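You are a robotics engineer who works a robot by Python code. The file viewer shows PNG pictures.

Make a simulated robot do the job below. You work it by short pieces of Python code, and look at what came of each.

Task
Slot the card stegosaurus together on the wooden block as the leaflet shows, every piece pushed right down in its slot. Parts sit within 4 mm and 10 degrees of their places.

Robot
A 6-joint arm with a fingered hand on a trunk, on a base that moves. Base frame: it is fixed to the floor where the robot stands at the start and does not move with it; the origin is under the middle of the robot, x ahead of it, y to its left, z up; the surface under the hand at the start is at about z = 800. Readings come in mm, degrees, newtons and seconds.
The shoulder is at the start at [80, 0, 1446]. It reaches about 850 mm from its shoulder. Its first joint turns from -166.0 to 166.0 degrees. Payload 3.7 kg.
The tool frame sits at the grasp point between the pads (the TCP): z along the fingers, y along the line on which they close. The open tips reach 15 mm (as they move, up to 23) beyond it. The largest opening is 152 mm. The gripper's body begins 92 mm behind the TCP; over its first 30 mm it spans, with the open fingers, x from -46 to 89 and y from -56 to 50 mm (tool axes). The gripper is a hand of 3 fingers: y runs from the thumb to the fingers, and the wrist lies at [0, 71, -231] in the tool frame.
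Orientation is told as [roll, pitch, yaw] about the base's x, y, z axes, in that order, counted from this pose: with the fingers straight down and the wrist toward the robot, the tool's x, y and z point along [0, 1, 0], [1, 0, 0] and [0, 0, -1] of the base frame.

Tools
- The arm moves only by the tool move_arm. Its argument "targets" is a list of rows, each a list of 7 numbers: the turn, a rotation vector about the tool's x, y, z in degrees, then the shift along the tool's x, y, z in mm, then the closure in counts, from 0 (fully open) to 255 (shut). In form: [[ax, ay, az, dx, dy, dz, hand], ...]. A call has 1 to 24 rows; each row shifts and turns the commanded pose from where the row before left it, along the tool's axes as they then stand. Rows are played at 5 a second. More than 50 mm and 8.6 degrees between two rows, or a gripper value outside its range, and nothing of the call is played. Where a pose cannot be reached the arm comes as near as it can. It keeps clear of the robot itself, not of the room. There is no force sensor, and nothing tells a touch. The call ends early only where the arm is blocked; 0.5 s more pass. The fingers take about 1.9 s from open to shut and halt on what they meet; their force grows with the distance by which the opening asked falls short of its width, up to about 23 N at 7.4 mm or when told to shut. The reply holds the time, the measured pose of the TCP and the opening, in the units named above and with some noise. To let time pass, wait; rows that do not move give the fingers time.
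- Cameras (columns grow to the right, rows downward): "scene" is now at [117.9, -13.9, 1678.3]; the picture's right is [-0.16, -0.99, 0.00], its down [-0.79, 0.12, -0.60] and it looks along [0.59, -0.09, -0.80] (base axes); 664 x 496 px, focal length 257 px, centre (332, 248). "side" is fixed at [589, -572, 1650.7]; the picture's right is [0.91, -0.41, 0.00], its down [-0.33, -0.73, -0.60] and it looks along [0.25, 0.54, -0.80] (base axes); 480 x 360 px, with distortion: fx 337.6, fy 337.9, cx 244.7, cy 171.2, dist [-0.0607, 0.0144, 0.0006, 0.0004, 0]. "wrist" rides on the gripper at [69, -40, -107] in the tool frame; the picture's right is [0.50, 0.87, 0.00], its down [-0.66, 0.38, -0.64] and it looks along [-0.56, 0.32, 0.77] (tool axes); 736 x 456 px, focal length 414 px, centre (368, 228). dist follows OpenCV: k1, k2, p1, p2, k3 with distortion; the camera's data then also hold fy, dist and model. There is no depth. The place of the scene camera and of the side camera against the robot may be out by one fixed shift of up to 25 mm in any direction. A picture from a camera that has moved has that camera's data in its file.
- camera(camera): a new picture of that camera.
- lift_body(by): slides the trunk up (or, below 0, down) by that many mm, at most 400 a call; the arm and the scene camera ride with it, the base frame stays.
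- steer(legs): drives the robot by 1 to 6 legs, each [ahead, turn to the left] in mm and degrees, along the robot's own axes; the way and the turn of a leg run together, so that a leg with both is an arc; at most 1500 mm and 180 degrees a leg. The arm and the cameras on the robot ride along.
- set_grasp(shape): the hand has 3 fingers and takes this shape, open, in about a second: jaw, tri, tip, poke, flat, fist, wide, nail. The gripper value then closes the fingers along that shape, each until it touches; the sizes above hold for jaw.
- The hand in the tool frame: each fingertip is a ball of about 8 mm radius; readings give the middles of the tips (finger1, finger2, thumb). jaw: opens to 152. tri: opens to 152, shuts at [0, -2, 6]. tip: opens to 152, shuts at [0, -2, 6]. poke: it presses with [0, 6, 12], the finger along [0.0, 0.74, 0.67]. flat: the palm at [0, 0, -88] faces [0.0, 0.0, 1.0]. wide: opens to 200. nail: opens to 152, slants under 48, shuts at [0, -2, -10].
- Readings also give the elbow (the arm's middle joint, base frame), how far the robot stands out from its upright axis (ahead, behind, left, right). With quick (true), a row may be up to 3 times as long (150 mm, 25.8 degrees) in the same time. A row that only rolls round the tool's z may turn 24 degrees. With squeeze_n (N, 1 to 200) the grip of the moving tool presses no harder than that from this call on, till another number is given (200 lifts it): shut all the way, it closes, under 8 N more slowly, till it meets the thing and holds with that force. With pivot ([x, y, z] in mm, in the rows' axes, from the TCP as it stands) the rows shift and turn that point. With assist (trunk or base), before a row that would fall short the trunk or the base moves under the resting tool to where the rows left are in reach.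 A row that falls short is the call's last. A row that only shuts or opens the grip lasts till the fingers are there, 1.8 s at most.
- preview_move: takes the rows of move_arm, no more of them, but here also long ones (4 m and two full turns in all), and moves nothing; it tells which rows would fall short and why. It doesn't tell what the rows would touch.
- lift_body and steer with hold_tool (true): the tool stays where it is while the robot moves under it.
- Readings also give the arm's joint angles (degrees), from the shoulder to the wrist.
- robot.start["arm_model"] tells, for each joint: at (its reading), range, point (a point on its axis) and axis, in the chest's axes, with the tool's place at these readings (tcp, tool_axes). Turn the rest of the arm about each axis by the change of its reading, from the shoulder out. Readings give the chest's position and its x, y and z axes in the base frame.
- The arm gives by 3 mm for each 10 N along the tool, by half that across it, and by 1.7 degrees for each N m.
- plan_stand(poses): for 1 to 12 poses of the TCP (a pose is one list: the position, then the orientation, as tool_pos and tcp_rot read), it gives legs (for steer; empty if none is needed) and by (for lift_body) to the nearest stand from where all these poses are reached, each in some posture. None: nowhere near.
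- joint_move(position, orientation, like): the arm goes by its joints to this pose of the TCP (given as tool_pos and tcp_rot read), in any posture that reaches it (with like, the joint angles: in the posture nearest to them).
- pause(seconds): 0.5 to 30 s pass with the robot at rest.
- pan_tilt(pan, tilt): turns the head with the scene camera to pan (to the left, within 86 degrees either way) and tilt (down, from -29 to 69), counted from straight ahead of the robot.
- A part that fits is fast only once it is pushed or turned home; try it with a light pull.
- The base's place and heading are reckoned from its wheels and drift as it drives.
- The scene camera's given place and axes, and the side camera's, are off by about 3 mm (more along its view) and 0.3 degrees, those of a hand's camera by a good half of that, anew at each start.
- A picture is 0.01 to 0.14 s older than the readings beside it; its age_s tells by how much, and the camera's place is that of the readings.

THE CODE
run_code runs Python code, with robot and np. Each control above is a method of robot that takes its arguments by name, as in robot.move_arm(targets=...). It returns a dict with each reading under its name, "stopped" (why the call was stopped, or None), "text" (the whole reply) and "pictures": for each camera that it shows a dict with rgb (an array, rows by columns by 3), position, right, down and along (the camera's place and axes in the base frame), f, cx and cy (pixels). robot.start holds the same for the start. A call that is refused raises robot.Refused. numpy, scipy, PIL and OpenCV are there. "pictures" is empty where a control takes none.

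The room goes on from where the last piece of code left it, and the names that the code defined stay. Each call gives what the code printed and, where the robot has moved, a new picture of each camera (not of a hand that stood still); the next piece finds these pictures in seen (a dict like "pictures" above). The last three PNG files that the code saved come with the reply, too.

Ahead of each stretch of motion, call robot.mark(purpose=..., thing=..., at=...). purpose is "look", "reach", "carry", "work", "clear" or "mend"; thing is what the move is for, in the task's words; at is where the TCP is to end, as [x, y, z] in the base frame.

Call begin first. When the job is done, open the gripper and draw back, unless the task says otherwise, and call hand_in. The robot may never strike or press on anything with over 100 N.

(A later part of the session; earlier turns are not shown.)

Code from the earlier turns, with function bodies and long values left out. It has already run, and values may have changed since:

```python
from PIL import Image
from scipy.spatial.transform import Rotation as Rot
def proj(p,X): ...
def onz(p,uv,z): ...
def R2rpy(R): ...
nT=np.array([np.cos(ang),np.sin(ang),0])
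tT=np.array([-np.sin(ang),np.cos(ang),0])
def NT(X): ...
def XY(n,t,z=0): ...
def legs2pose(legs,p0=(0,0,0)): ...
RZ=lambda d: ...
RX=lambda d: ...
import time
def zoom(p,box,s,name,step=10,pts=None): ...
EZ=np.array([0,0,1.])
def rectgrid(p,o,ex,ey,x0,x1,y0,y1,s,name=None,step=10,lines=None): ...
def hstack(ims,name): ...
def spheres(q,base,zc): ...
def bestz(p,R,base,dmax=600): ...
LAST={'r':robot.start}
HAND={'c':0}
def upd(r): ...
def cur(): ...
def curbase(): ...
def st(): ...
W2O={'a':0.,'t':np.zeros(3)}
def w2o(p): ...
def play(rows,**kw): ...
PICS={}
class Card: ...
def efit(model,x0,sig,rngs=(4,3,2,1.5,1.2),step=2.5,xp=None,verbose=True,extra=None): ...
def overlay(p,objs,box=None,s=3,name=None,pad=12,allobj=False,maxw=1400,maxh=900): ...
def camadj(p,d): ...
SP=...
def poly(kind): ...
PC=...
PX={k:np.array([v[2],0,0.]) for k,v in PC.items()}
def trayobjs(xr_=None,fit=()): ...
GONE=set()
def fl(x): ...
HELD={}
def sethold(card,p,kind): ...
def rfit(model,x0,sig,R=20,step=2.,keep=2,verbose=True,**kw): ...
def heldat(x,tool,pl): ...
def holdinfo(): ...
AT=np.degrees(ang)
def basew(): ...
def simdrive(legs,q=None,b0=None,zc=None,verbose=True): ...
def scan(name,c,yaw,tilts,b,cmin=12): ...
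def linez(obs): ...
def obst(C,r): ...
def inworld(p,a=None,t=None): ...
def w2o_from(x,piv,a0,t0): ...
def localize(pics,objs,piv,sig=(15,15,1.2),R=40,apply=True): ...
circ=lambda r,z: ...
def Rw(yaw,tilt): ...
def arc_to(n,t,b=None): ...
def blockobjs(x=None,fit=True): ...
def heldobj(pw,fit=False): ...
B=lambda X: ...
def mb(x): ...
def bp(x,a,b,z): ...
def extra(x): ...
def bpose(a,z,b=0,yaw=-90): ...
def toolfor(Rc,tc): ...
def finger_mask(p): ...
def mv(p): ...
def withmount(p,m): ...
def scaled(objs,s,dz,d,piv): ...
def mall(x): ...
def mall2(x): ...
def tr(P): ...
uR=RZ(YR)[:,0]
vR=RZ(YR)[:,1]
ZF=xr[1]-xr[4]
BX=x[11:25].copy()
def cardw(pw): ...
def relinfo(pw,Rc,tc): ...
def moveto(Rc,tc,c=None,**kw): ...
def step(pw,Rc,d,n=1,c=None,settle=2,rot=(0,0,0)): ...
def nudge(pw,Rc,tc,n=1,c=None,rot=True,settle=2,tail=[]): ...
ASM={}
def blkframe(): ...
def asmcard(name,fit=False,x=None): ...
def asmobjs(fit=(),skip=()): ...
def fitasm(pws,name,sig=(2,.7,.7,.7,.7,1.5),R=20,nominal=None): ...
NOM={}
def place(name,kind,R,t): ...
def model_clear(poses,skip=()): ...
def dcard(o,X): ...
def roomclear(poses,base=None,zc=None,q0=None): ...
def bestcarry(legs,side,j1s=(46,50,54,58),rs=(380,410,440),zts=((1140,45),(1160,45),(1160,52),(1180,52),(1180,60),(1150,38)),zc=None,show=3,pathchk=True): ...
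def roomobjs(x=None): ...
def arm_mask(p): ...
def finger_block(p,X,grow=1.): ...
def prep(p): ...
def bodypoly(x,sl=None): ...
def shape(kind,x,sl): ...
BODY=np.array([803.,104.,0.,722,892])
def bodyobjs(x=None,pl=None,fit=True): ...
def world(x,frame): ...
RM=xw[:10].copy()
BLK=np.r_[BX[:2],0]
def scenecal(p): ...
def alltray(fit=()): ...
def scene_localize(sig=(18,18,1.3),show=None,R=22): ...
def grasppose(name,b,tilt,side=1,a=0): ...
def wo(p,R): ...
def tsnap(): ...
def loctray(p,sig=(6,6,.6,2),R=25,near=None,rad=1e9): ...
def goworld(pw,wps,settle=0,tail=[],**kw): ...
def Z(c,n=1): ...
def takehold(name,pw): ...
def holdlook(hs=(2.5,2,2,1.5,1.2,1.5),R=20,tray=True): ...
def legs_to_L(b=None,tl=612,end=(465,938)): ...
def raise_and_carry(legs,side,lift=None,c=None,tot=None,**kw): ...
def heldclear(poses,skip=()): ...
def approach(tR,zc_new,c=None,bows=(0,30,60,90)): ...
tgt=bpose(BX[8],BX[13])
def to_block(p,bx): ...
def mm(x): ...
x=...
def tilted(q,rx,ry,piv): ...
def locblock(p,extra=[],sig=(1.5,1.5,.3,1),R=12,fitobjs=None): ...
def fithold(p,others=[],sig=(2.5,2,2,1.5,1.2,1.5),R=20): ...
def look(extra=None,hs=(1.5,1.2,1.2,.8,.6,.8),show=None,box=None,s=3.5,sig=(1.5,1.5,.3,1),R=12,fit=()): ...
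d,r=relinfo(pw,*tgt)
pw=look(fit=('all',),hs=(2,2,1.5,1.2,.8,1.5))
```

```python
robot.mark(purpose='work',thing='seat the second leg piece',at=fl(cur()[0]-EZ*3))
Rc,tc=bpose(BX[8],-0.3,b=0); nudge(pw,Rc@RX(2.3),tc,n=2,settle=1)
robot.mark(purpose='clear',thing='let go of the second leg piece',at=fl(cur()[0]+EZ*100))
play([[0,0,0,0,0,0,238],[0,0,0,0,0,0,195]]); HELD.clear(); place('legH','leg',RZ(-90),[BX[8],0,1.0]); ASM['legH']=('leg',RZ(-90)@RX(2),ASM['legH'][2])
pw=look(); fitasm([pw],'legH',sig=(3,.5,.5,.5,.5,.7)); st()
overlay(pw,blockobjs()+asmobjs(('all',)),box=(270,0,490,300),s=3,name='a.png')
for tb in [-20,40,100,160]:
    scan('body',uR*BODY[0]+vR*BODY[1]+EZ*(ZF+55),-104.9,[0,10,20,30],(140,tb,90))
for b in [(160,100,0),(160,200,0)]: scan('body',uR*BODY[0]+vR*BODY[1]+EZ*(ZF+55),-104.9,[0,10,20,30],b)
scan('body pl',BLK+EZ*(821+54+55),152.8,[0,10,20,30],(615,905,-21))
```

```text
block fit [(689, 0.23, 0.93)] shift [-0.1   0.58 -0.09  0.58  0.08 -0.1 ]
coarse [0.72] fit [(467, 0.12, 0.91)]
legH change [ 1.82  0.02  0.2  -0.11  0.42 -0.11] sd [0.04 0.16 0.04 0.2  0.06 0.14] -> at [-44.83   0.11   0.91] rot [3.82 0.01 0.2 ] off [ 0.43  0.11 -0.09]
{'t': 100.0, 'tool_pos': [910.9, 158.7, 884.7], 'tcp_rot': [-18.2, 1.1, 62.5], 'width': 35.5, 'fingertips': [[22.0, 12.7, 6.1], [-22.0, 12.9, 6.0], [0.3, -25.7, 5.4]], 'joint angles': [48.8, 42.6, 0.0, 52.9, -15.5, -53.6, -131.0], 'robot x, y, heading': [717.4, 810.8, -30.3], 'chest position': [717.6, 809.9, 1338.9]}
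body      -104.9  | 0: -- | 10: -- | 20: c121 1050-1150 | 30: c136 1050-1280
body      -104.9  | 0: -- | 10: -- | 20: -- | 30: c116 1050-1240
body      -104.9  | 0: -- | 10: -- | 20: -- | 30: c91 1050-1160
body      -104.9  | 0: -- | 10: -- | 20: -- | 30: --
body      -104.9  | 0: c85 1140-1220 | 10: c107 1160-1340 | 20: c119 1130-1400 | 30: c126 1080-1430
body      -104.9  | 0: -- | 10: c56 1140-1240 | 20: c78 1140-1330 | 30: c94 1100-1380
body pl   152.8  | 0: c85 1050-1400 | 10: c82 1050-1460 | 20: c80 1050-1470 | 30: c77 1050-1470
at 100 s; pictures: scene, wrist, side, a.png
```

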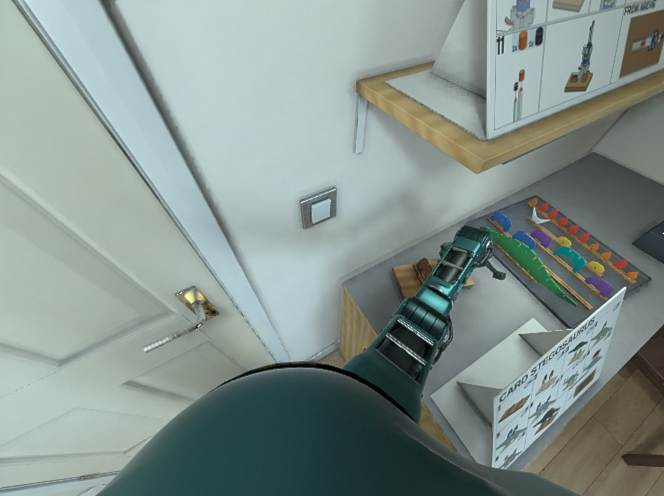

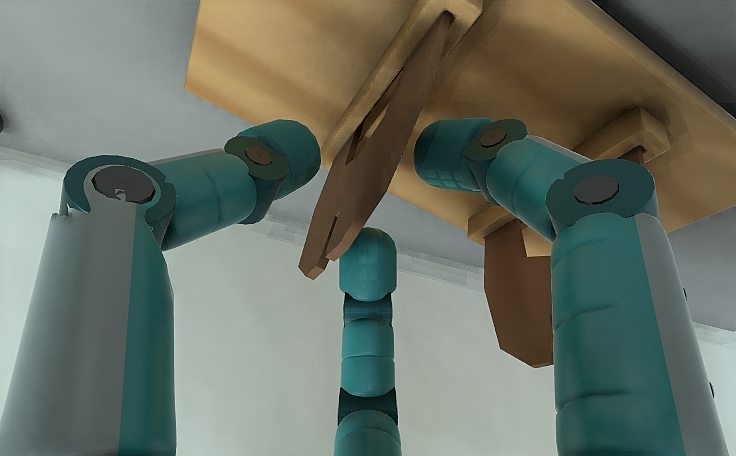

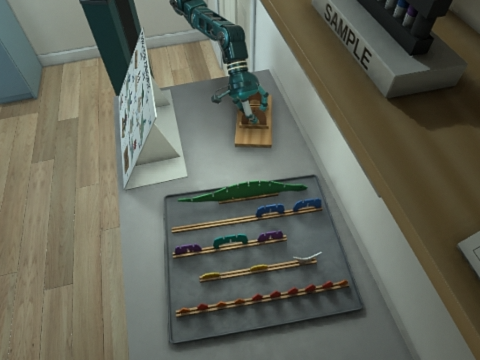

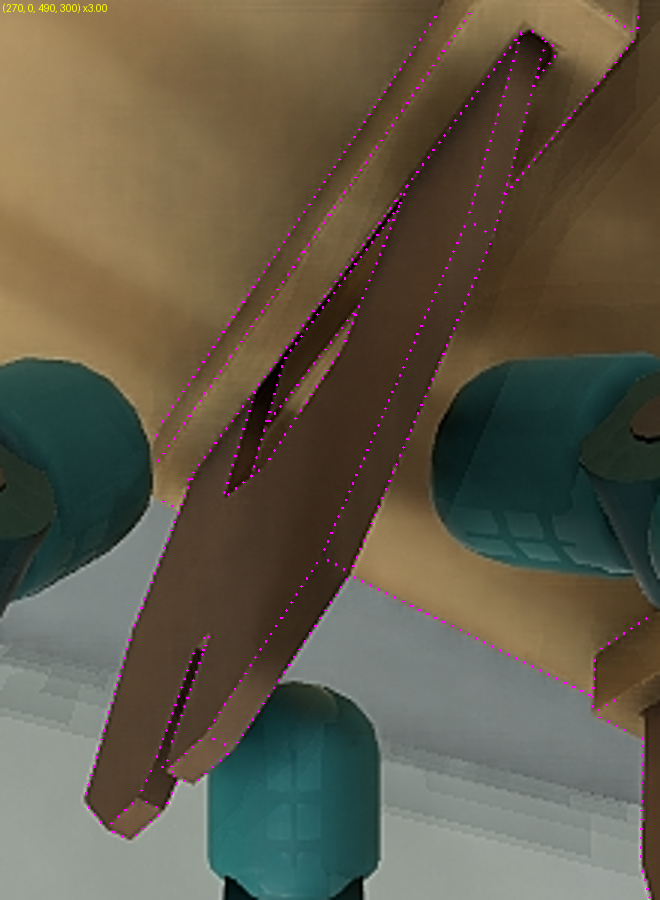

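```python
def legs_back(n_end,t_end,b=None):
    b=basew() if b is None else b; l1=arc_to(468,938,b); b1=np.array(legs2pose([l1],b)); r_=(b1[0]-138)/(1-np.sin(np.radians(b1[2]))); tu=90-b1[2]
    l2=[-r_*np.radians(tu),tu]; b2=np.array(legs2pose([l2],b1)); return [fl(l1),fl(l2),fl(arc_to(n_end,t_end,b2))]
def drive(legs):
    """steer, then assume the legs were driven as asked (the wheels' reckoning is no better)"""
    b=np.array(legs2pose(legs,basew())); upd(robot.steer(legs=legs)); bo=basew(); b=0.65*b+0.35*bo
    (x,y,h),zc=curbase(); W2O['a']=h-AT-b[2]; W2O['t']=np.array([x,y,0])-RZ(W2O['a'])@XY(b[0],b[1]); print('odometry',bo,'taken',basew())
def area_com(P):
    Q=np.roll(P,-1,0); c=P[:,0]*Q[:,1]-Q[:,0]*P[:,1]; A=c.sum()/2; return abs(A),((P+Q)*c[:,None]).sum(0)/(6*A)
print(area_com(poly('body')))
upd(robot.lift_body(by=107)); pw=look(sig=(2,2,.3,2)); fitasm([pw],'legH',sig=(1,.3,.3,.3,.3,.3))
legs=legs_back(148,-5); simdrive(legs)
robot.mark(purpose='reach',thing='green body piece',at=fl(w2o(uR*BODY[0]+vR*BODY[1]+EZ*(ZF+56))))
raise_and_carry(legs,-1,lift=0,c=195,j1s=(54,58,62),rs=(420,450,480),zts=((1130,35),(1150,40),(1160,45)))
drive(legs); scene_localize(show='a.png')
```

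```text
(np.float64(17802.22412574808), array([-1.17, 33.87]))
block fit [(467, 0.19, 0.98)] shift [ 0.97 -1.03  0.15 -0.12  0.05  0.03]
coarse [0.86] fit [(140, 0.14, 0.97)]
legH change [-0.29  0.04 -0.03  0.14 -0.07  0.14] sd [0.09 0.17 0.1  0.24 0.12 0.27] -> at [-44.91  -0.02   1.04] rot [3.53 0.05 0.17] off [ 0.34 -0.02  0.04]
  leg (-141, 7.3) -> [468.  938.  -13.6] tcp [845. 371. 989.]
  leg (-483, 103.6) -> [138.  678.1  90. ] tcp [ 601. 1178.  989.]
  leg (-683, 1.7) -> [148.   -5.   91.7] tcp [596. 508. 989.]
{'leaf': -21, 'wall': 87, 'shelf': 103, 'handle': 31, 'cab': 310, 'chair': 337}
(55, 62, 420, 1160, 45, {'leaf': 63, 'wall': 160, 'shelf': 55, 'handle': 109, 'cab': 310, 'chair': 337})
to carry {'leaf': 74, 'wall': 82, 'shelf': 55, 'handle': 225} bow 0 rows 34
STOPPED: stopped in leg 3: the robot was blocked (the scanner: something stands in the base's way); the commanded pose is now the measured one
odometry [164.63 439.62  94.51] taken [153.85 150.82  92.67]
coarse [0.23, 0.22] fit [(88, 0.27, 0.22)]
localize [-7.19 20.89  0.19] [0.28 0.8  0.14] q 0.22
base [163.41 132.03  92.48]
at 121 s; pictures: scene, wrist, side, a.png
```

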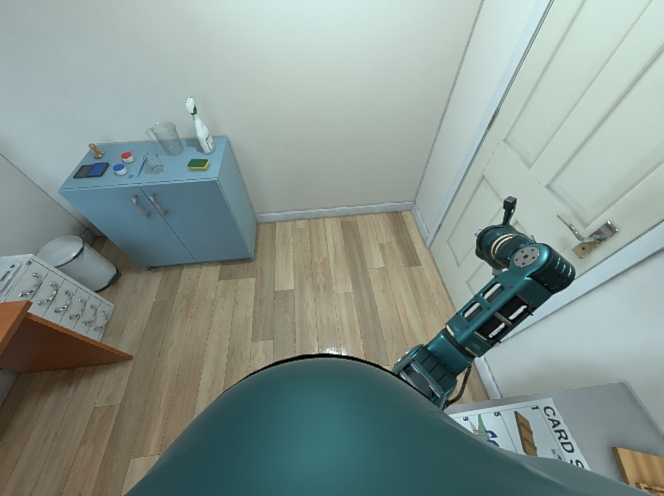

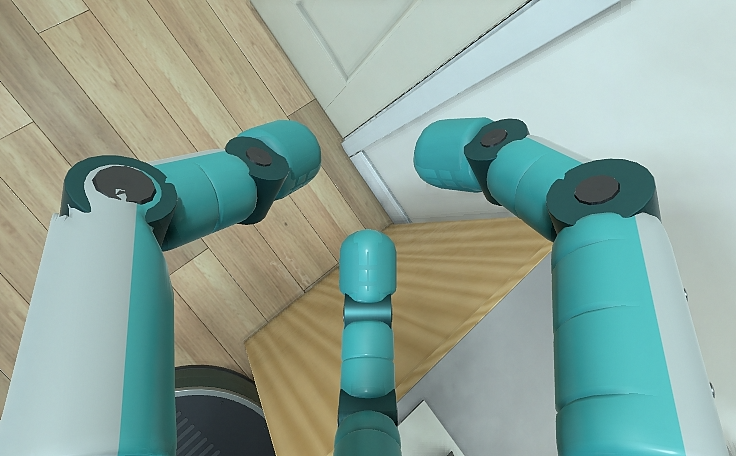

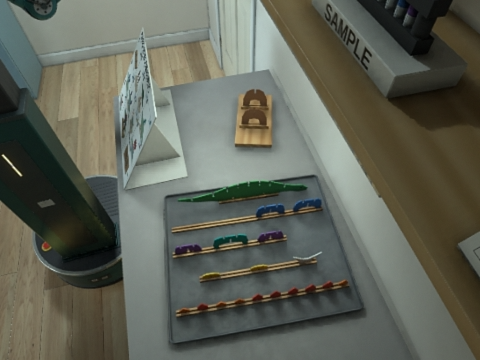

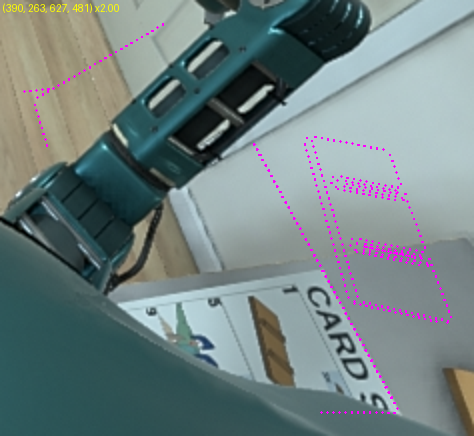

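```python
def setbase(b):
    (x,y,h),zc=curbase(); W2O['a']=h-AT-b[2]; W2O['t']=np.array([x,y,0])-RZ(W2O['a'])@XY(b[0],b[1])
setbase([164.6,439.6,94.5]); print(LAST['r']['text'][:400])
scene_localize(sig=(20,20,2),show='a.png',R=28)
p=tsnap(); q=inworld(p)
print('cab foot',NT(onz(q,[(243.5,343),(391,224)],0)).round(),'front edge ray',NT(onz(q,(275,456),750)).round(),NT(onz(q,(275,456),600)).round())
print('table edge',NT(onz(q,[(553,243),(396,402)],798)).round())
b=basew(); c=XY(b[0],b[1]); th=np.radians(np.arange(0,361,5)); circ=lambda r,z: c+np.c_[r*np.cos(th),r*np.sin(th),np.full(len(th),z)]
zoom(q,(160,300,460,456),4.5,'b.png',pts=[proj(q,circ(268,250)),proj(q,circ(268,60)),proj(q,np.array([XY(458,586,0),XY(458,586,770)])),proj(q,np.array([XY(458,586,0),XY(1060,586,0)]))])
```

```text
t: 121.5
tool_pos: [725.7, 805.8, 1160.2]
tcp_rot: [45.1, 0.2, -66.2]
width: 35.6
shape: tip
fingertips: [[23.4, 13.4, 5.8], [-22.8, 13.5, 6.2], [0.3, -25.7, 5.4]]
joint angles: [62.1, 30.6, 0.0, 102.2, 40.7, -88.5, 88.1]
elbow: [405.4, 589.4, 1171.6]
trunk travel left (down, up): [-807.0, 33.0]
robot x, y, heading: [212.0, 430.4, 85.1]
stands out: [470.0, 268.0, 304.0, 520.0]
chest position: [210
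coarse [0.75, 0.64] fit [(193, 0.25, 0.83)]
localize [5.36 3.02 2.66] [0.2  0.3  0.05] q 0.83
base [163.18 449.48  91.84]
cab foot [[ 463.  596.    0.]
 [1059.  592.    0.]] front edge ray [478. 637. 750.] [448. 562. 600.]
table edge [[961. 604. 798.]
 [633. 601. 798.]]
at 121 s; pictures: a.png, b.png
```

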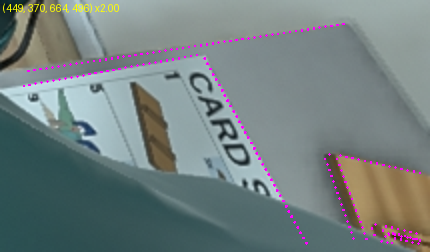

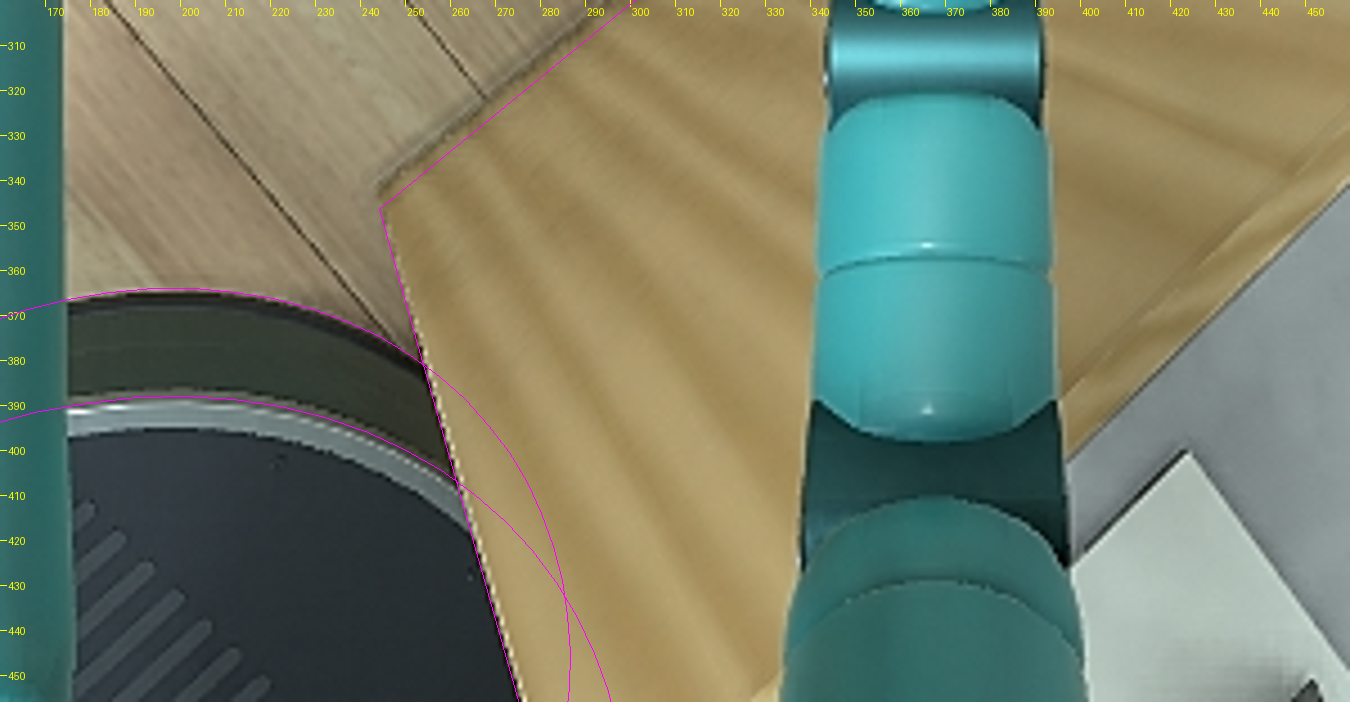

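```python
CABN,CABT=460.,592.
def drive(legs):
    b=np.array(legs2pose(legs,basew())); r=upd(robot.steer(legs=[fl(l) for l in legs])); bo=basew()
    if r.get('stopped'): print('odometry',bo); return False
    setbase(0.5*b+0.5*bo); print('odometry',bo,'taken',basew()); return True
b=basew(); b1=b+[0,0,-7]; legs=[[0,-7],arc_to(135,-10,b1)]; simdrive(legs)
if drive(legs): scene_localize(show='a.png'); scan('body',uR*BODY[0]+vR*BODY[1]+EZ*(ZF+55),-104.9,[25,30,35],basew())
```

```text
leg (0, -7) -> [163.2 449.5  84.8] tcp [ 679.  822. 1161.]
  leg (-460, 3.3) -> [135.  -10.   88.1] tcp [ 628.  391. 1161.]
{'leaf': 67, 'wall': 355, 'shelf': 201, 'handle': 293, 'cab': 297, 'chair': 328}
odometry [131.35 -12.25  87.64] taken [133.18 -11.12  87.89]
coarse [0.84, 0.78] fit [(807, 0.24, 0.88)]
localize [-0.88 12.09 -0.27] [0.21 0.24 0.03] q 0.88
base [136.33 -24.48  88.16]
body      -104.9  | 25: c133 1050-1240 | 30: c138 1050-1280 | 35: c138 1050-1310
at 125 s; pictures: scene, wrist, side, a.png
```

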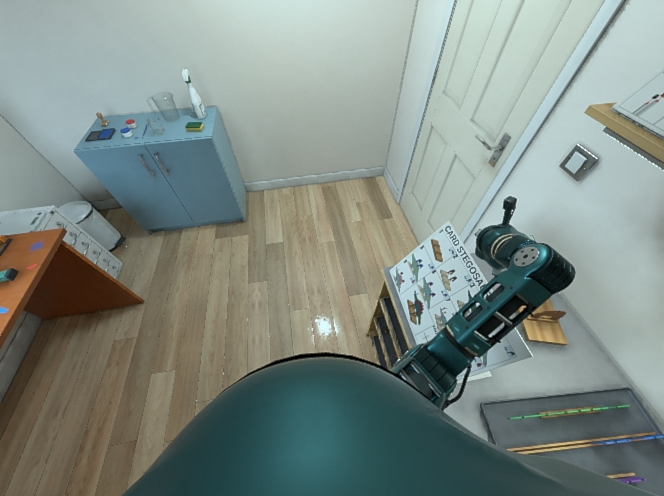

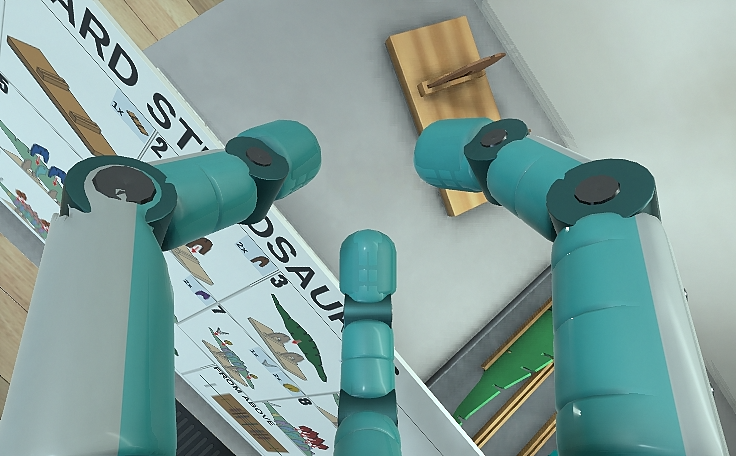

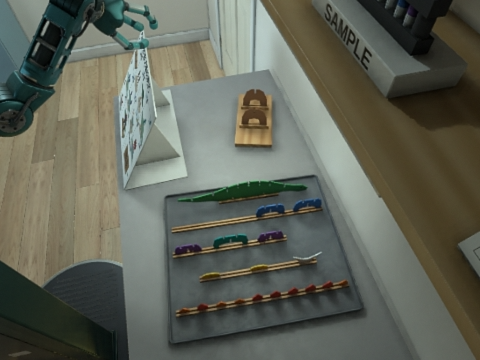

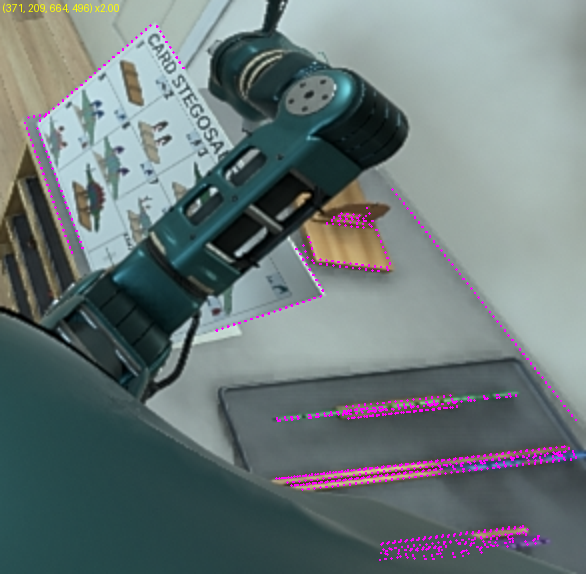

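```python
pL=tsnap(); pw=locblock(pL,asmobjs(('all',))+roomobjs()[:1],sig=(8,8,.7,1),R=25); print(basew())
e=np.array([RM[0]-RM[2],RM[1]-RM[3]]); e/=np.linalg.norm(e)
rectgrid(pw,XY(RM[2],RM[5],RM[3]),-tT,nT*e[0]+EZ*e[1],0,430,0,310,3,'b.png',step=1000)
g,Rg_=grasppose('body',56,28,side=-1,a=-1.5)
dz=approach(wo(g+EZ*62,Rg_),1240,c=195)
pA=tsnap(); pw=loctray(pA,sig=(8,8,.7,2),R=30)
upd(robot.lift_body(by=-dz)); pB=tsnap(); pw=loctray(pB,sig=(2,2,.3,2),R=12); st()
hstack([overlay(inworld(pA),bodyobjs()+trayobjs(),s=2),overlay(pw,bodyobjs()+trayobjs(),s=2)],'a.png')
```

```text
block fit [(714, 0.19, 0.9)] shift [ 5.91 -4.53 -0.32 -1.85  0.03 -0.23]
[131.85 -25.14  88.49]
approach {'leaf': 68, 'wall': 214, 'shelf': 75, 'handle': 520, 'model': 256} bow 0 end [ 98.  57.   0.  50.  42. -84.  80.] {'leaf': 136, 'wall': 214, 'shelf': 229, 'handle': 715}
coarse [0.95] fit [(1624, 0.14, 0.93)]
tray shift [0.58 4.51 0.27 1.97] sd [0.08 0.04 0.01 0.09] base [133.2  -26.78  88.21] dz 0.1
coarse [0.95] fit [(1967, 0.23, 0.95)]
tray shift [-0.47 -1.11 -0.02  0.13] sd [0.04 0.02 0.01 0.03] base [132.85 -25.23  88.23] dz 0.2
{'t': 131.1, 'tool_pos': [799.9, -70.4, 928.8], 'tcp_rot': [28.2, -0.1, -103.5], 'width': 35.6, 'fingertips': [[23.4, 13.4, 5.8], [-22.8, 13.5, 6.2], [0.3, -25.7, 5.4]], 'joint angles': [98.2, 57.0, 0.0, 51.3, 41.8, -84.8, 80.9], 'robot x, y, heading': [127.4, -23.3, 80.9], 'chest position': [126.0, -24.1, 1238.7]}
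at 131 s; pictures: scene, wrist, side, b.png, a.png
```

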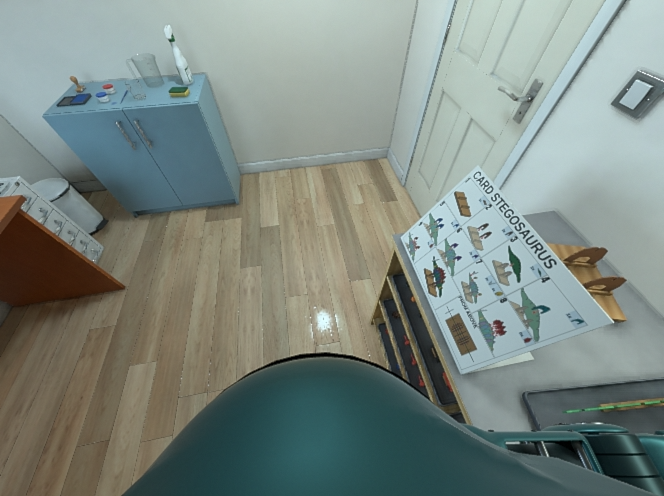

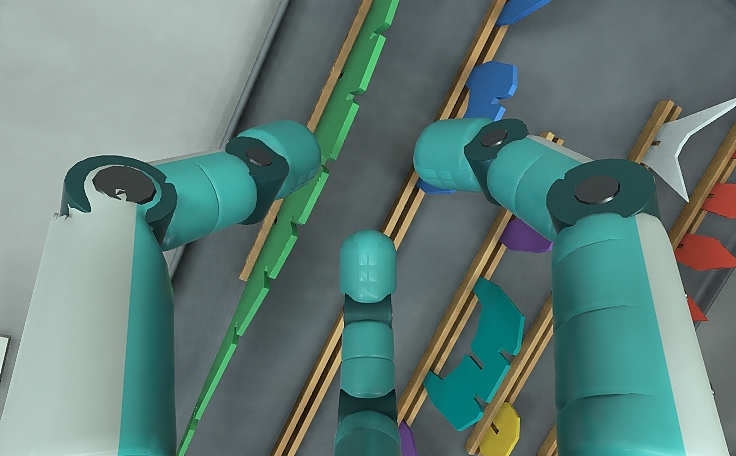

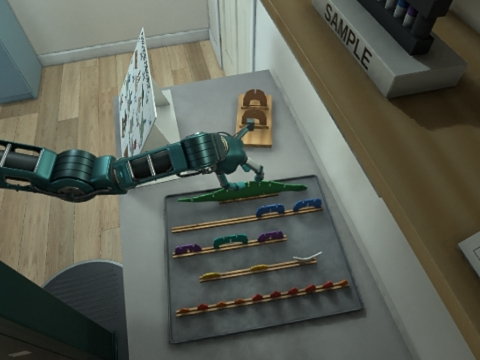

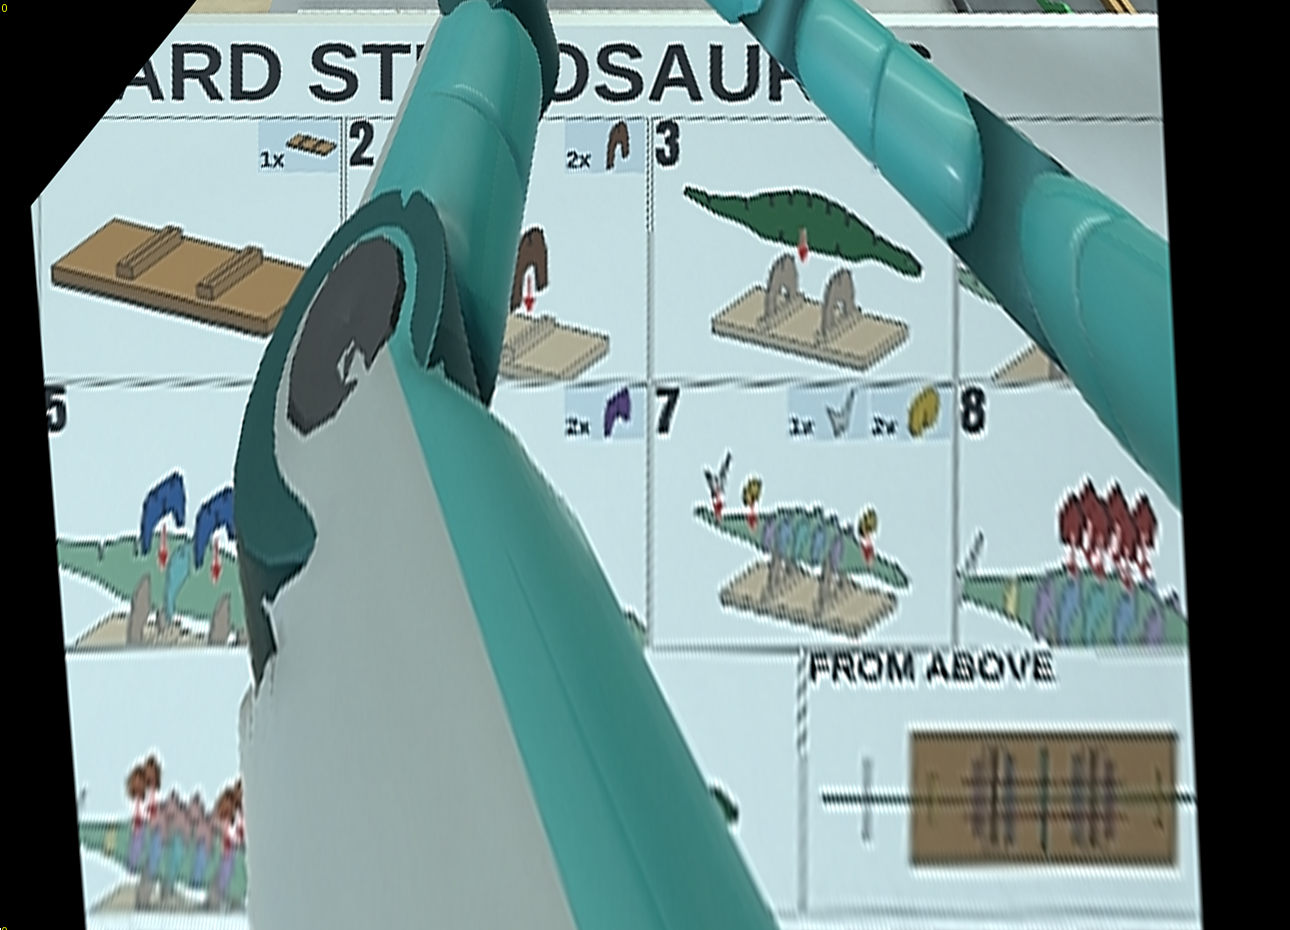

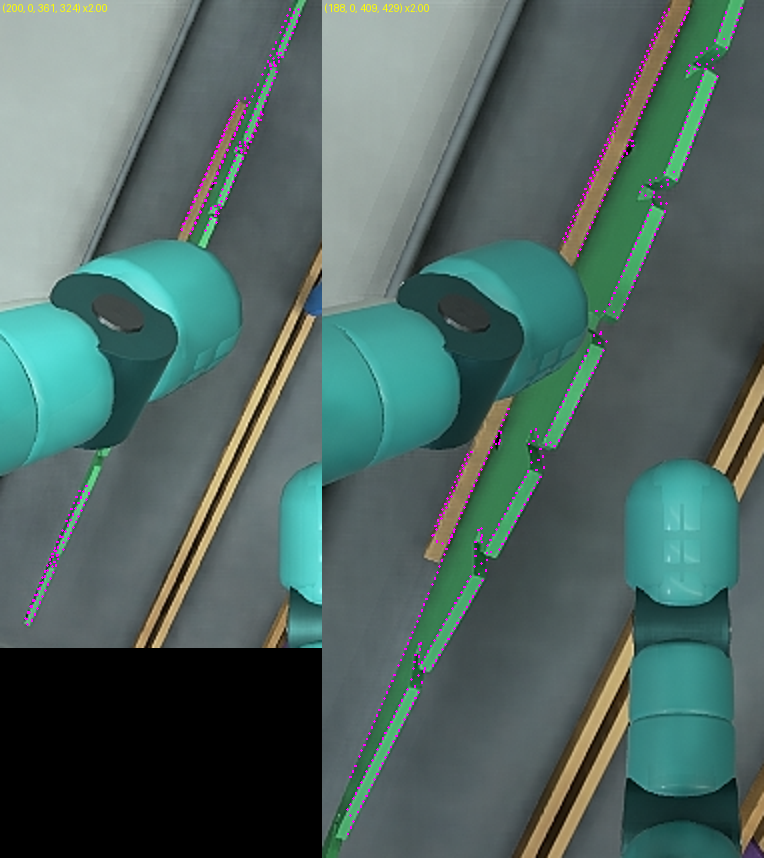

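```python
def anchored(p,gone):
    global GONE
    keep=set(GONE); GONE=set(gone); o=trayobjs(fit=('all','rails'))+bodyobjs(fit=False); GONE=keep; q=inworld(p)
    x,sd=efit(lambda d:[(camadj(q,d),o)],np.zeros(6),[1.5,1.5,1.5,.1,.1,.1],rngs=(2.5,1.5,1.2),step=4,verbose=False); print(round(p['state']['t']),x,efit.info)
    q=camadj(q,x); q['occ']=[c for c in o[:-3]]
    for c in q['occ']: c.fit=False
    return q
ks2=[k for k in PICS if k[0]=='w' and 67.5<PICS[k]['state']['t']<73]; print(ks2)
VB=[anchored(PICS['w2'],[]),anchored(PICS['w3'],[]),anchored(PICS['w7'],['leg1'])]+[anchored(PICS[k],['leg1']) for k in ks2]+[anchored(p,['leg1','leg2']) for p in (pA,pB)]
nb=len(SP['body'])
def mb(x):
    o=bodyobjs(x[nb:],pl=bodypoly(x[:nb])); return [(q,o+q['occ']) for q in VB]
sgb=np.r_[np.tile([1,1.2,1,1],8),[.7,1,.7,1],np.full(nb-36,2.5),1,1,.3,3,3]; sgb[16]=.01
x0=np.r_[SP['body'],BODY]; t0=time.time()
x,sd=efit(mb,x0,sgb,rngs=(3,2,1.5,1.2),step=3); print(time.time()-t0)
print(x[:32].reshape(8,4),'\n',sd[:32].reshape(8,4).max(0)); print(x[32:36],sd[32:36]); print(x[36:nb].reshape(-1,2).round(1).tolist()); print(x[nb:])
SP['body']=x[:nb].copy(); BODY=x[nb:].copy(); M=mb(x)
hstack([overlay(*M[2],s=3.5),overlay(*M[5],s=2),],'a.png'); print(area_com(poly('body')))
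```

```text
['w26', 'w27', 'w28']
6 [-0.48  0.39  0.13  0.04 -0.03 -0.  ] [(1195, 0.12, 0.97)]
7 [-0.33 -0.    0.7   0.05 -0.06  0.06] [(1367, 0.13, 0.96)]
25 [-0.92  1.38 -0.37 -0.06  0.01  0.09] [(1015, 0.17, 0.99)]
70 [-1.26 -0.11  1.    0.04 -0.03  0.11] [(552, 0.21, 0.95)]
71 [-0.82 -0.04  0.25 -0.02 -0.05  0.11] [(861, 0.17, 0.97)]
72 [-0.2  -0.06 -0.12  0.03 -0.1   0.01] [(1300, 0.2, 0.96)]
128 [-0.08  0.36  0.17 -0.03 -0.01  0.01] [(1221, 0.11, 0.92)]
131 [ 0.68  0.36  0.   -0.04  0.12 -0.01] [(1351, 0.15, 0.97)]
fit (n,med px,frac): [(104, 0.15, 0.98), (164, 0.14, 1.0), (277, 0.15, 0.99), (368, 0.14, 0.99), (424, 0.13, 0.97), (383, 0.14, 0.98), (273, 0.19, 1.0), (516, 0.14, 0.93)]
24.07009506225586
[[-159.59   29.64   43.34   42.92]
 [ -99.81   36.8    52.23   54.54]
 [ -59.7    50.15   69.41   72.03]
 [ -29.9    60.98   79.78   81.36]
 [   0.     65.07   84.47   84.39]
 [  29.56   60.79   81.36   79.81]
 [  59.36   50.59   72.18   69.34]
 [ 103.23   29.66   48.95   45.37]] 
 [0.27 1.14 0.39 0.48]
[-44.14  16.07  44.54  16.39] [0.23 0.96 0.23 0.83]
[[-195.5, 44.7], [-149.7, 42.8], [130.8, 35.8], [155.8, 31.1], [174.4, 14.0], [171.9, 2.4], [159.4, 0.5], [148.1, 0.3], [123.7, 7.9], [98.6, 11.9], [85.5, 4.9], [69.5, -72.7], [-103.4, 13.1], [-119.5, 15.3], [-149.5, 19.1], [-199.4, 36.6]]
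[805.17 104.97   0.01 724.08 892.16]
(np.float64(17883.73632889286), array([-2.  , 34.32]))
at 131 s; pictures: a.png
```

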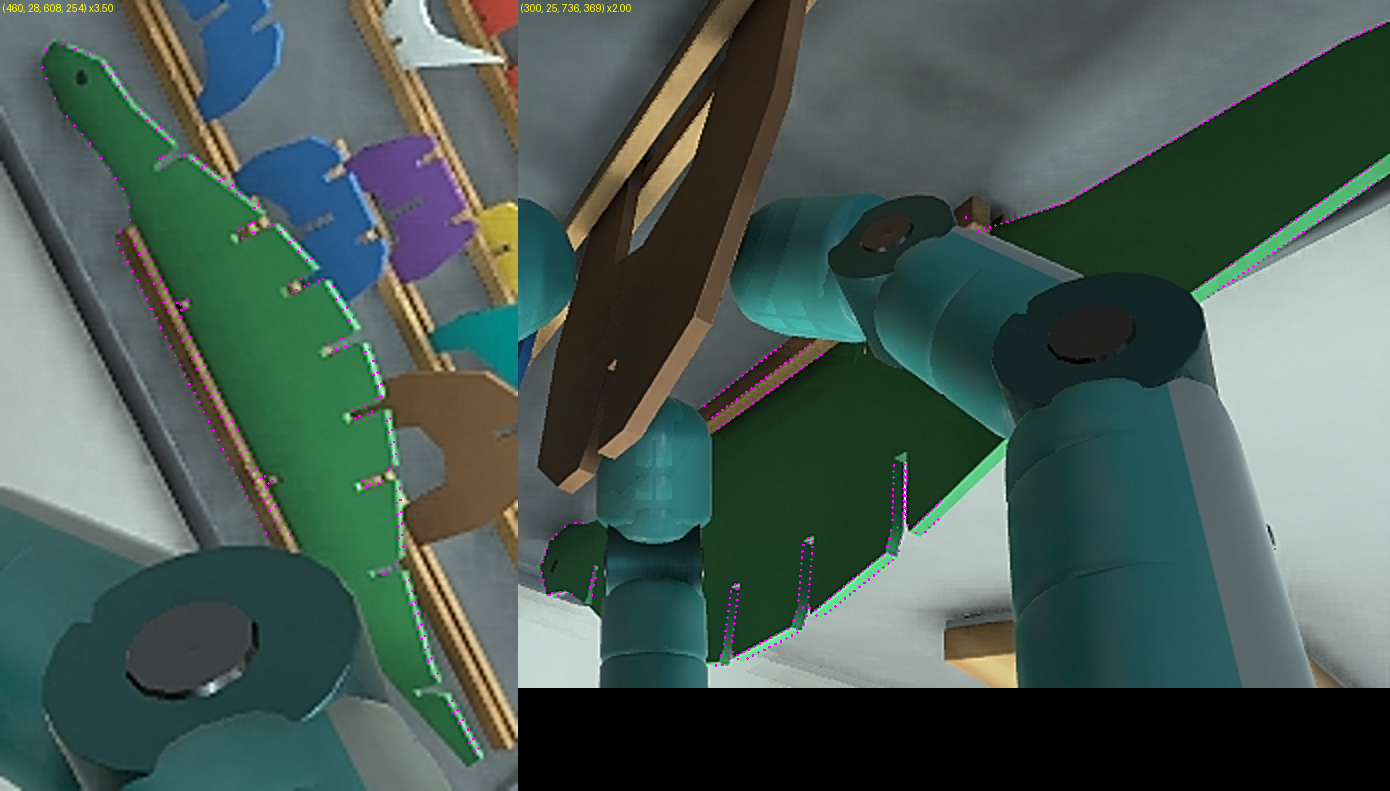

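```python
import inspect
names=[k for k,v in globals().items() if callable(v) and getattr(v,'__module__',None) in ('__main__',None,globals().get('__name__'))]
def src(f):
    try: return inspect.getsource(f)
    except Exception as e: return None
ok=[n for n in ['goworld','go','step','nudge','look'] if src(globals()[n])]
print(ok)
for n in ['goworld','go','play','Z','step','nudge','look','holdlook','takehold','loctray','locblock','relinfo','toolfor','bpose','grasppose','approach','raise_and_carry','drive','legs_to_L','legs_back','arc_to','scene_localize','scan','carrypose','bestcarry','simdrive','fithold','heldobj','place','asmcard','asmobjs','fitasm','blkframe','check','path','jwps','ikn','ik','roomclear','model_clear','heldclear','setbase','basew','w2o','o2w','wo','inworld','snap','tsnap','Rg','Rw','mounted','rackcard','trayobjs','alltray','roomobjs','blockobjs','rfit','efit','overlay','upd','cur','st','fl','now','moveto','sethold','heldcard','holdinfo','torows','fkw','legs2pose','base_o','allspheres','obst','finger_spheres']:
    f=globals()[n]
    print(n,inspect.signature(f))
```

```text
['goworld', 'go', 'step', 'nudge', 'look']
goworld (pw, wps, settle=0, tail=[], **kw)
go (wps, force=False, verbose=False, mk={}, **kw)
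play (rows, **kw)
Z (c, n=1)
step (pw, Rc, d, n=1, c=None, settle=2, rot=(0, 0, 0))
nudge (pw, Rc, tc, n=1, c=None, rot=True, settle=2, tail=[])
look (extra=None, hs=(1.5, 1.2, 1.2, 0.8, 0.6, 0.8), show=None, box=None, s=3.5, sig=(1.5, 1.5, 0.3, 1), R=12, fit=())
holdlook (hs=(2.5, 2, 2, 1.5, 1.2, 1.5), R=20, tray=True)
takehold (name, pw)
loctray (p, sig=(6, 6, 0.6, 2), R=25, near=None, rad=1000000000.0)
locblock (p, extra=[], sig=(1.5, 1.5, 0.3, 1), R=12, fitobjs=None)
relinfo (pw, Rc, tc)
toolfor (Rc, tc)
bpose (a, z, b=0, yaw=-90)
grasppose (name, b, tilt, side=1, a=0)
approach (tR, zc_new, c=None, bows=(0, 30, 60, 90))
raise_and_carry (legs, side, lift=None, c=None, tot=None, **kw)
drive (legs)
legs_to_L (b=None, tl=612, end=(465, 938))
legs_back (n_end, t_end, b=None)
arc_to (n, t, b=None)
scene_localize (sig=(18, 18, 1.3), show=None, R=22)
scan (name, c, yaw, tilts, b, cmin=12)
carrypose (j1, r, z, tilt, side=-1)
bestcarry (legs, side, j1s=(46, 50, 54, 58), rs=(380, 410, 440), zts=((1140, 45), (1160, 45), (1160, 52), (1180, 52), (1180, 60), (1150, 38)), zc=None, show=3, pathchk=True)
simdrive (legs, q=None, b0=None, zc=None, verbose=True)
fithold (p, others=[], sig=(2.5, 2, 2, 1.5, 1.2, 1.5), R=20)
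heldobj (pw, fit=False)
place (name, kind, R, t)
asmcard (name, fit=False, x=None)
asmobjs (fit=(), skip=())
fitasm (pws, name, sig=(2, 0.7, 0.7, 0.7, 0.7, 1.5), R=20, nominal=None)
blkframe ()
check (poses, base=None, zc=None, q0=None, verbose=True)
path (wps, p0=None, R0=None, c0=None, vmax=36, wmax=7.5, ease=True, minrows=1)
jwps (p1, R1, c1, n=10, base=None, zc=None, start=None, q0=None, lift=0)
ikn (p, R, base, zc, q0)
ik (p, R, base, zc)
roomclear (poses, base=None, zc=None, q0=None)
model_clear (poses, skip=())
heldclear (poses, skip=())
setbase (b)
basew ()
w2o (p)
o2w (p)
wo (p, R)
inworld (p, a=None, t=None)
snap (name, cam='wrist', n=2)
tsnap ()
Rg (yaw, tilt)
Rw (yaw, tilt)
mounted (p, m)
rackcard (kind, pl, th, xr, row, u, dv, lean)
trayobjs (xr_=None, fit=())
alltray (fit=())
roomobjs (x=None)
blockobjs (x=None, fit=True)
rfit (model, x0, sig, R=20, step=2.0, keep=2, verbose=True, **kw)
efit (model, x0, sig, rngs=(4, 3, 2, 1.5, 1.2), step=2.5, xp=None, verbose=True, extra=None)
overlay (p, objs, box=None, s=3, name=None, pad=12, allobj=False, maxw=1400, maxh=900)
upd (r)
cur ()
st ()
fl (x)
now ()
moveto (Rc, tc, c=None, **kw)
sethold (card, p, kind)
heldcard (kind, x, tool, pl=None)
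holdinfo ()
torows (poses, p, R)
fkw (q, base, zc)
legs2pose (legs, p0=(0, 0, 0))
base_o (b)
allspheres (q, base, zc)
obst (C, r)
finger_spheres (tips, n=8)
at 131 s; pictures: none, as the robot has not moved
```

```python
np.set_printoptions(precision=1,suppress=True,linewidth=200)
for k in ['leg','body','teal','blue','pur','yel','spk','red','org']: print(k,np.round(poly(k),1).tolist())
print(PC); print({k:np.round(v,1).tolist() for k,v in PX.items()}); print(ASM); print(NOM); print(BX); st(); print(basew(),W2O, HELD, HAND)
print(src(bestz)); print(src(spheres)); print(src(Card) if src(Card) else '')
```

```text
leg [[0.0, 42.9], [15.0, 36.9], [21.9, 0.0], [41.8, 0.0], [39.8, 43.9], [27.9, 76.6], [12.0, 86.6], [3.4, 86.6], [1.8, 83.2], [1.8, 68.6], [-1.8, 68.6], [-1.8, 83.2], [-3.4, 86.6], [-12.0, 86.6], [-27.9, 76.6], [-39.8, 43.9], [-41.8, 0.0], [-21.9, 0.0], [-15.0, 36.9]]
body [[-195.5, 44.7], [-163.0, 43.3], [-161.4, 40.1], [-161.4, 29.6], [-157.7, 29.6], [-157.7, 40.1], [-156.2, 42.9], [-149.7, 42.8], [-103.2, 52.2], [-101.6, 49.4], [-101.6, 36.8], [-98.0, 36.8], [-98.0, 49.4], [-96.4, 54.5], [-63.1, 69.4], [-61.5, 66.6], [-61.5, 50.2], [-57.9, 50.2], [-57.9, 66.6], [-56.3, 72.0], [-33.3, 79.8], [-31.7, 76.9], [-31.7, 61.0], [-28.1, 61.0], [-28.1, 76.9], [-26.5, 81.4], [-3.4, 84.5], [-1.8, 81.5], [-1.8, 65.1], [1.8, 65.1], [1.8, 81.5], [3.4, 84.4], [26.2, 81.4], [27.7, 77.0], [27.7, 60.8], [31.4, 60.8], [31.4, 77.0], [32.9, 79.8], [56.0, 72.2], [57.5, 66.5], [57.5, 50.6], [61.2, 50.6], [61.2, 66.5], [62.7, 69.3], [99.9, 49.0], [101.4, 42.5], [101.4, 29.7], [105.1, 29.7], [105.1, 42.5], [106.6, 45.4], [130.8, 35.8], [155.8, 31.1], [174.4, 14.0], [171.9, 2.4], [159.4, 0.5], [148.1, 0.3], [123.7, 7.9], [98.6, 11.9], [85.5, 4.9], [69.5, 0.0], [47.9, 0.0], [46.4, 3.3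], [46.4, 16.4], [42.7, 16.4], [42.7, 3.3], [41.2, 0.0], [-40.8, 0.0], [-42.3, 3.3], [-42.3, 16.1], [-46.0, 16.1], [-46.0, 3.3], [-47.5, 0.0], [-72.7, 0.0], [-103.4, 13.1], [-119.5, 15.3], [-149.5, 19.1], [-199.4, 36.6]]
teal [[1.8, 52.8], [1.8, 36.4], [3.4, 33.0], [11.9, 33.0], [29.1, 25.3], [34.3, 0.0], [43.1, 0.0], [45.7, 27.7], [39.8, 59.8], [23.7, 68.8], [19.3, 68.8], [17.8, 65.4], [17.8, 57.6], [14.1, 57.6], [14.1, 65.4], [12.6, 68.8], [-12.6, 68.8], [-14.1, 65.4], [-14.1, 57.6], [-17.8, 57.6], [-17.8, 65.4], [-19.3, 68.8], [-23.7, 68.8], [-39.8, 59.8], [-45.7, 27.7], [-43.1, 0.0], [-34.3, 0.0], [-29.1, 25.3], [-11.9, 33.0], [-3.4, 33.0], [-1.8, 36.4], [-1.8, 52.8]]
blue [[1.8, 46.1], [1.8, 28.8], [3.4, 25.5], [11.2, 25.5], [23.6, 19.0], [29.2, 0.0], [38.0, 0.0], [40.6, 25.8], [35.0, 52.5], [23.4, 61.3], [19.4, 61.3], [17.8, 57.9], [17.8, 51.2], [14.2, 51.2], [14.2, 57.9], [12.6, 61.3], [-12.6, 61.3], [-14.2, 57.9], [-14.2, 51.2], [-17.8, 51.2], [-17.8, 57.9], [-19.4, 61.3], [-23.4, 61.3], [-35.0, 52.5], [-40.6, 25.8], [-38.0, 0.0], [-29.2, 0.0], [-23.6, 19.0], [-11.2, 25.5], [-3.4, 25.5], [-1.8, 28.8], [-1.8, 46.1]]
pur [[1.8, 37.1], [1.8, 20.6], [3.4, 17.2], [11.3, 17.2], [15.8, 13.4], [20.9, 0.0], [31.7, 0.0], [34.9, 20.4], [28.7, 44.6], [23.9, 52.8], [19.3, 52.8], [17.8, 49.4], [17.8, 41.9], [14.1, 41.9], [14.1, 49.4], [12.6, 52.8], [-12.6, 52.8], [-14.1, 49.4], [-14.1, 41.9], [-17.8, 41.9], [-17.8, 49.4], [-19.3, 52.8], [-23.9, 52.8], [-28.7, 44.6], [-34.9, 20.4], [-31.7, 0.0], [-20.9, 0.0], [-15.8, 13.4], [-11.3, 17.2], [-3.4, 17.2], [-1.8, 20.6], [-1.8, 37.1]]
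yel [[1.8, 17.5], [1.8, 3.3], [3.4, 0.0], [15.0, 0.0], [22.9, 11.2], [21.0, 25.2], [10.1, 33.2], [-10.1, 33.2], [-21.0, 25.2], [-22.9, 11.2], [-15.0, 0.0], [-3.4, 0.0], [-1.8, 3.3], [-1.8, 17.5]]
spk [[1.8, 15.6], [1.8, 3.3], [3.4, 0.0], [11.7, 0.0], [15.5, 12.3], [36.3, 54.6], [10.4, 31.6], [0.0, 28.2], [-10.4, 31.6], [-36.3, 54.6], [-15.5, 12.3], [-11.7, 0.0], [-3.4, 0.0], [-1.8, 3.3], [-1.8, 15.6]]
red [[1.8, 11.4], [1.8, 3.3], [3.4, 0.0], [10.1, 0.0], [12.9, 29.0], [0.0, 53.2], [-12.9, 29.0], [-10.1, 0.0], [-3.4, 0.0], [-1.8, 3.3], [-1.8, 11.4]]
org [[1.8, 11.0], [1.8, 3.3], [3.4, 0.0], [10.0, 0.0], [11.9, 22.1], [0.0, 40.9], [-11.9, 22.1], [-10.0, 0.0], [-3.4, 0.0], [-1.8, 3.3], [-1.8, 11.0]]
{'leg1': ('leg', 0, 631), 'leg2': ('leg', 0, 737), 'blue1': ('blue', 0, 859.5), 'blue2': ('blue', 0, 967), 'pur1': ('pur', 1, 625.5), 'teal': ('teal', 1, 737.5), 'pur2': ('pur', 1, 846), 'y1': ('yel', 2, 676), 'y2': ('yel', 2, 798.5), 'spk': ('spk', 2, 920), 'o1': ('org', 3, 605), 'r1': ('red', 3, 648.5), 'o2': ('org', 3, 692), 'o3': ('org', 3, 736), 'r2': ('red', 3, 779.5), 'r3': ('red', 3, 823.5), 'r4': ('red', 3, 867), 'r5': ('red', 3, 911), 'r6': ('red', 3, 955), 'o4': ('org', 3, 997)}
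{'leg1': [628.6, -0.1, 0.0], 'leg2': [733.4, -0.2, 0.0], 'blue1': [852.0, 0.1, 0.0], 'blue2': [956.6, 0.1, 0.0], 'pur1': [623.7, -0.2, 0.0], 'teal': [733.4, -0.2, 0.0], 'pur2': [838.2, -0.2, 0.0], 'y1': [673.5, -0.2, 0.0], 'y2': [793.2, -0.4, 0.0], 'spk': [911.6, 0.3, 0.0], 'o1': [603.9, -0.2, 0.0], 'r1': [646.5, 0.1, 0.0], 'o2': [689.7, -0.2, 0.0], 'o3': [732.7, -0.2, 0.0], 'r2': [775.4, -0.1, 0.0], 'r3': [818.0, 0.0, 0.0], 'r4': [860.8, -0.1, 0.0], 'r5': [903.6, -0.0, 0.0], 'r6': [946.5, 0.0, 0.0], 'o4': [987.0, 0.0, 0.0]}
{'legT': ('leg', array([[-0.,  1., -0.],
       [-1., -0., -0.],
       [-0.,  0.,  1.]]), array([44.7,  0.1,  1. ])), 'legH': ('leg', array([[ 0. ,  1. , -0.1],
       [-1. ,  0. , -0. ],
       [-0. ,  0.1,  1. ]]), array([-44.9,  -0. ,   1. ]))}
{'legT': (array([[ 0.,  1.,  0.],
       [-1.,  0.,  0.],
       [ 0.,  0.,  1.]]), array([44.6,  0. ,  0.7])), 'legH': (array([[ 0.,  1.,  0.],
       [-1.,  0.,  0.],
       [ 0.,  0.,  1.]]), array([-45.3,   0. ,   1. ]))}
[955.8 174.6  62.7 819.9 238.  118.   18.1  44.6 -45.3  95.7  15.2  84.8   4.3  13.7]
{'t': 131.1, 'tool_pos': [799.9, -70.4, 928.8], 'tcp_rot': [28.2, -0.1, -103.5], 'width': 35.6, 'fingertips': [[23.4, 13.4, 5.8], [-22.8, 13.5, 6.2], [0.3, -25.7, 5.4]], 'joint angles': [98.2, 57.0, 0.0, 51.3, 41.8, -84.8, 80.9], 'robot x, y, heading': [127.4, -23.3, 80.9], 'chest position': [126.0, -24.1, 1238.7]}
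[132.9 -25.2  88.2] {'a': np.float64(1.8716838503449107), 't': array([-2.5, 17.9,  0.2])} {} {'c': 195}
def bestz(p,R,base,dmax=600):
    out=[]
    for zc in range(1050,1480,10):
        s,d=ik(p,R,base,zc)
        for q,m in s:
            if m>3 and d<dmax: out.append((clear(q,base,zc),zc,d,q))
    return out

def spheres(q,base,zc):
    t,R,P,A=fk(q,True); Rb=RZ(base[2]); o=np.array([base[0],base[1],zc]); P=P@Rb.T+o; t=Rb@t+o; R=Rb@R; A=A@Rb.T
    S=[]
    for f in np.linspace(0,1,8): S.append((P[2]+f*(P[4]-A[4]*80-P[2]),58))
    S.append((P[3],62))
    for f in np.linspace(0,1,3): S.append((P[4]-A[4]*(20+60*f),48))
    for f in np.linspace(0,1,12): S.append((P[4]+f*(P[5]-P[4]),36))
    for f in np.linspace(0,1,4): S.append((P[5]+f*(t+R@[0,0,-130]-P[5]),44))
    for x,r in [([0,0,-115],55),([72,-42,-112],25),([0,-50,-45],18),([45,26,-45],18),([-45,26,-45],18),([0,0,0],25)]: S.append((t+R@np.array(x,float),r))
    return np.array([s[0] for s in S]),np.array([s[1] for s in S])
at 131 s; pictures: none, as the robot has not moved
```

```python
import os
print([f for f in sorted(os.listdir('.')) if f.endswith('.png')][-80:])
p=tsnap(); pw=loctray(p,sig=(2,2,.3,2),R=10)
overlay(pw,alltray(('all','rails')),box=(0,0,736,456),s=1.6,name='a.png')
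ps=robot.camera(camera='side')['pictures']['side']; Image.fromarray(ps['rgb']).resize((960,720),Image.BICUBIC).save('b.png')
ps=robot.camera(camera='scene')['pictures']['scene']; Image.fromarray(ps['rgb']).resize((1328,992),Image.BICUBIC).save('c.png')
g,Rg_=grasppose('body',56,28,side=-1,a=-2); print(g,pw['tool'][0],R2rpy(Rg_),R2rpy(pw['tool'][1]))
```

```text
['a.png', 'b.png', 'c.png']
coarse [0.96] fit [(1971, 0.15, 0.95)]
tray shift [-0.2 -0.3 -0.  -0.4] sd [0. 0. 0. 0.] base [133.  -25.1  88.3] dz -0.2
[ 799.3 -109.3  866.5] [ 798.6 -114.1  928.2] [  28.     0.  -104.9] [  28.3   -0.1 -105.4]
at 131 s; pictures: a.png, b.png, c.png
```

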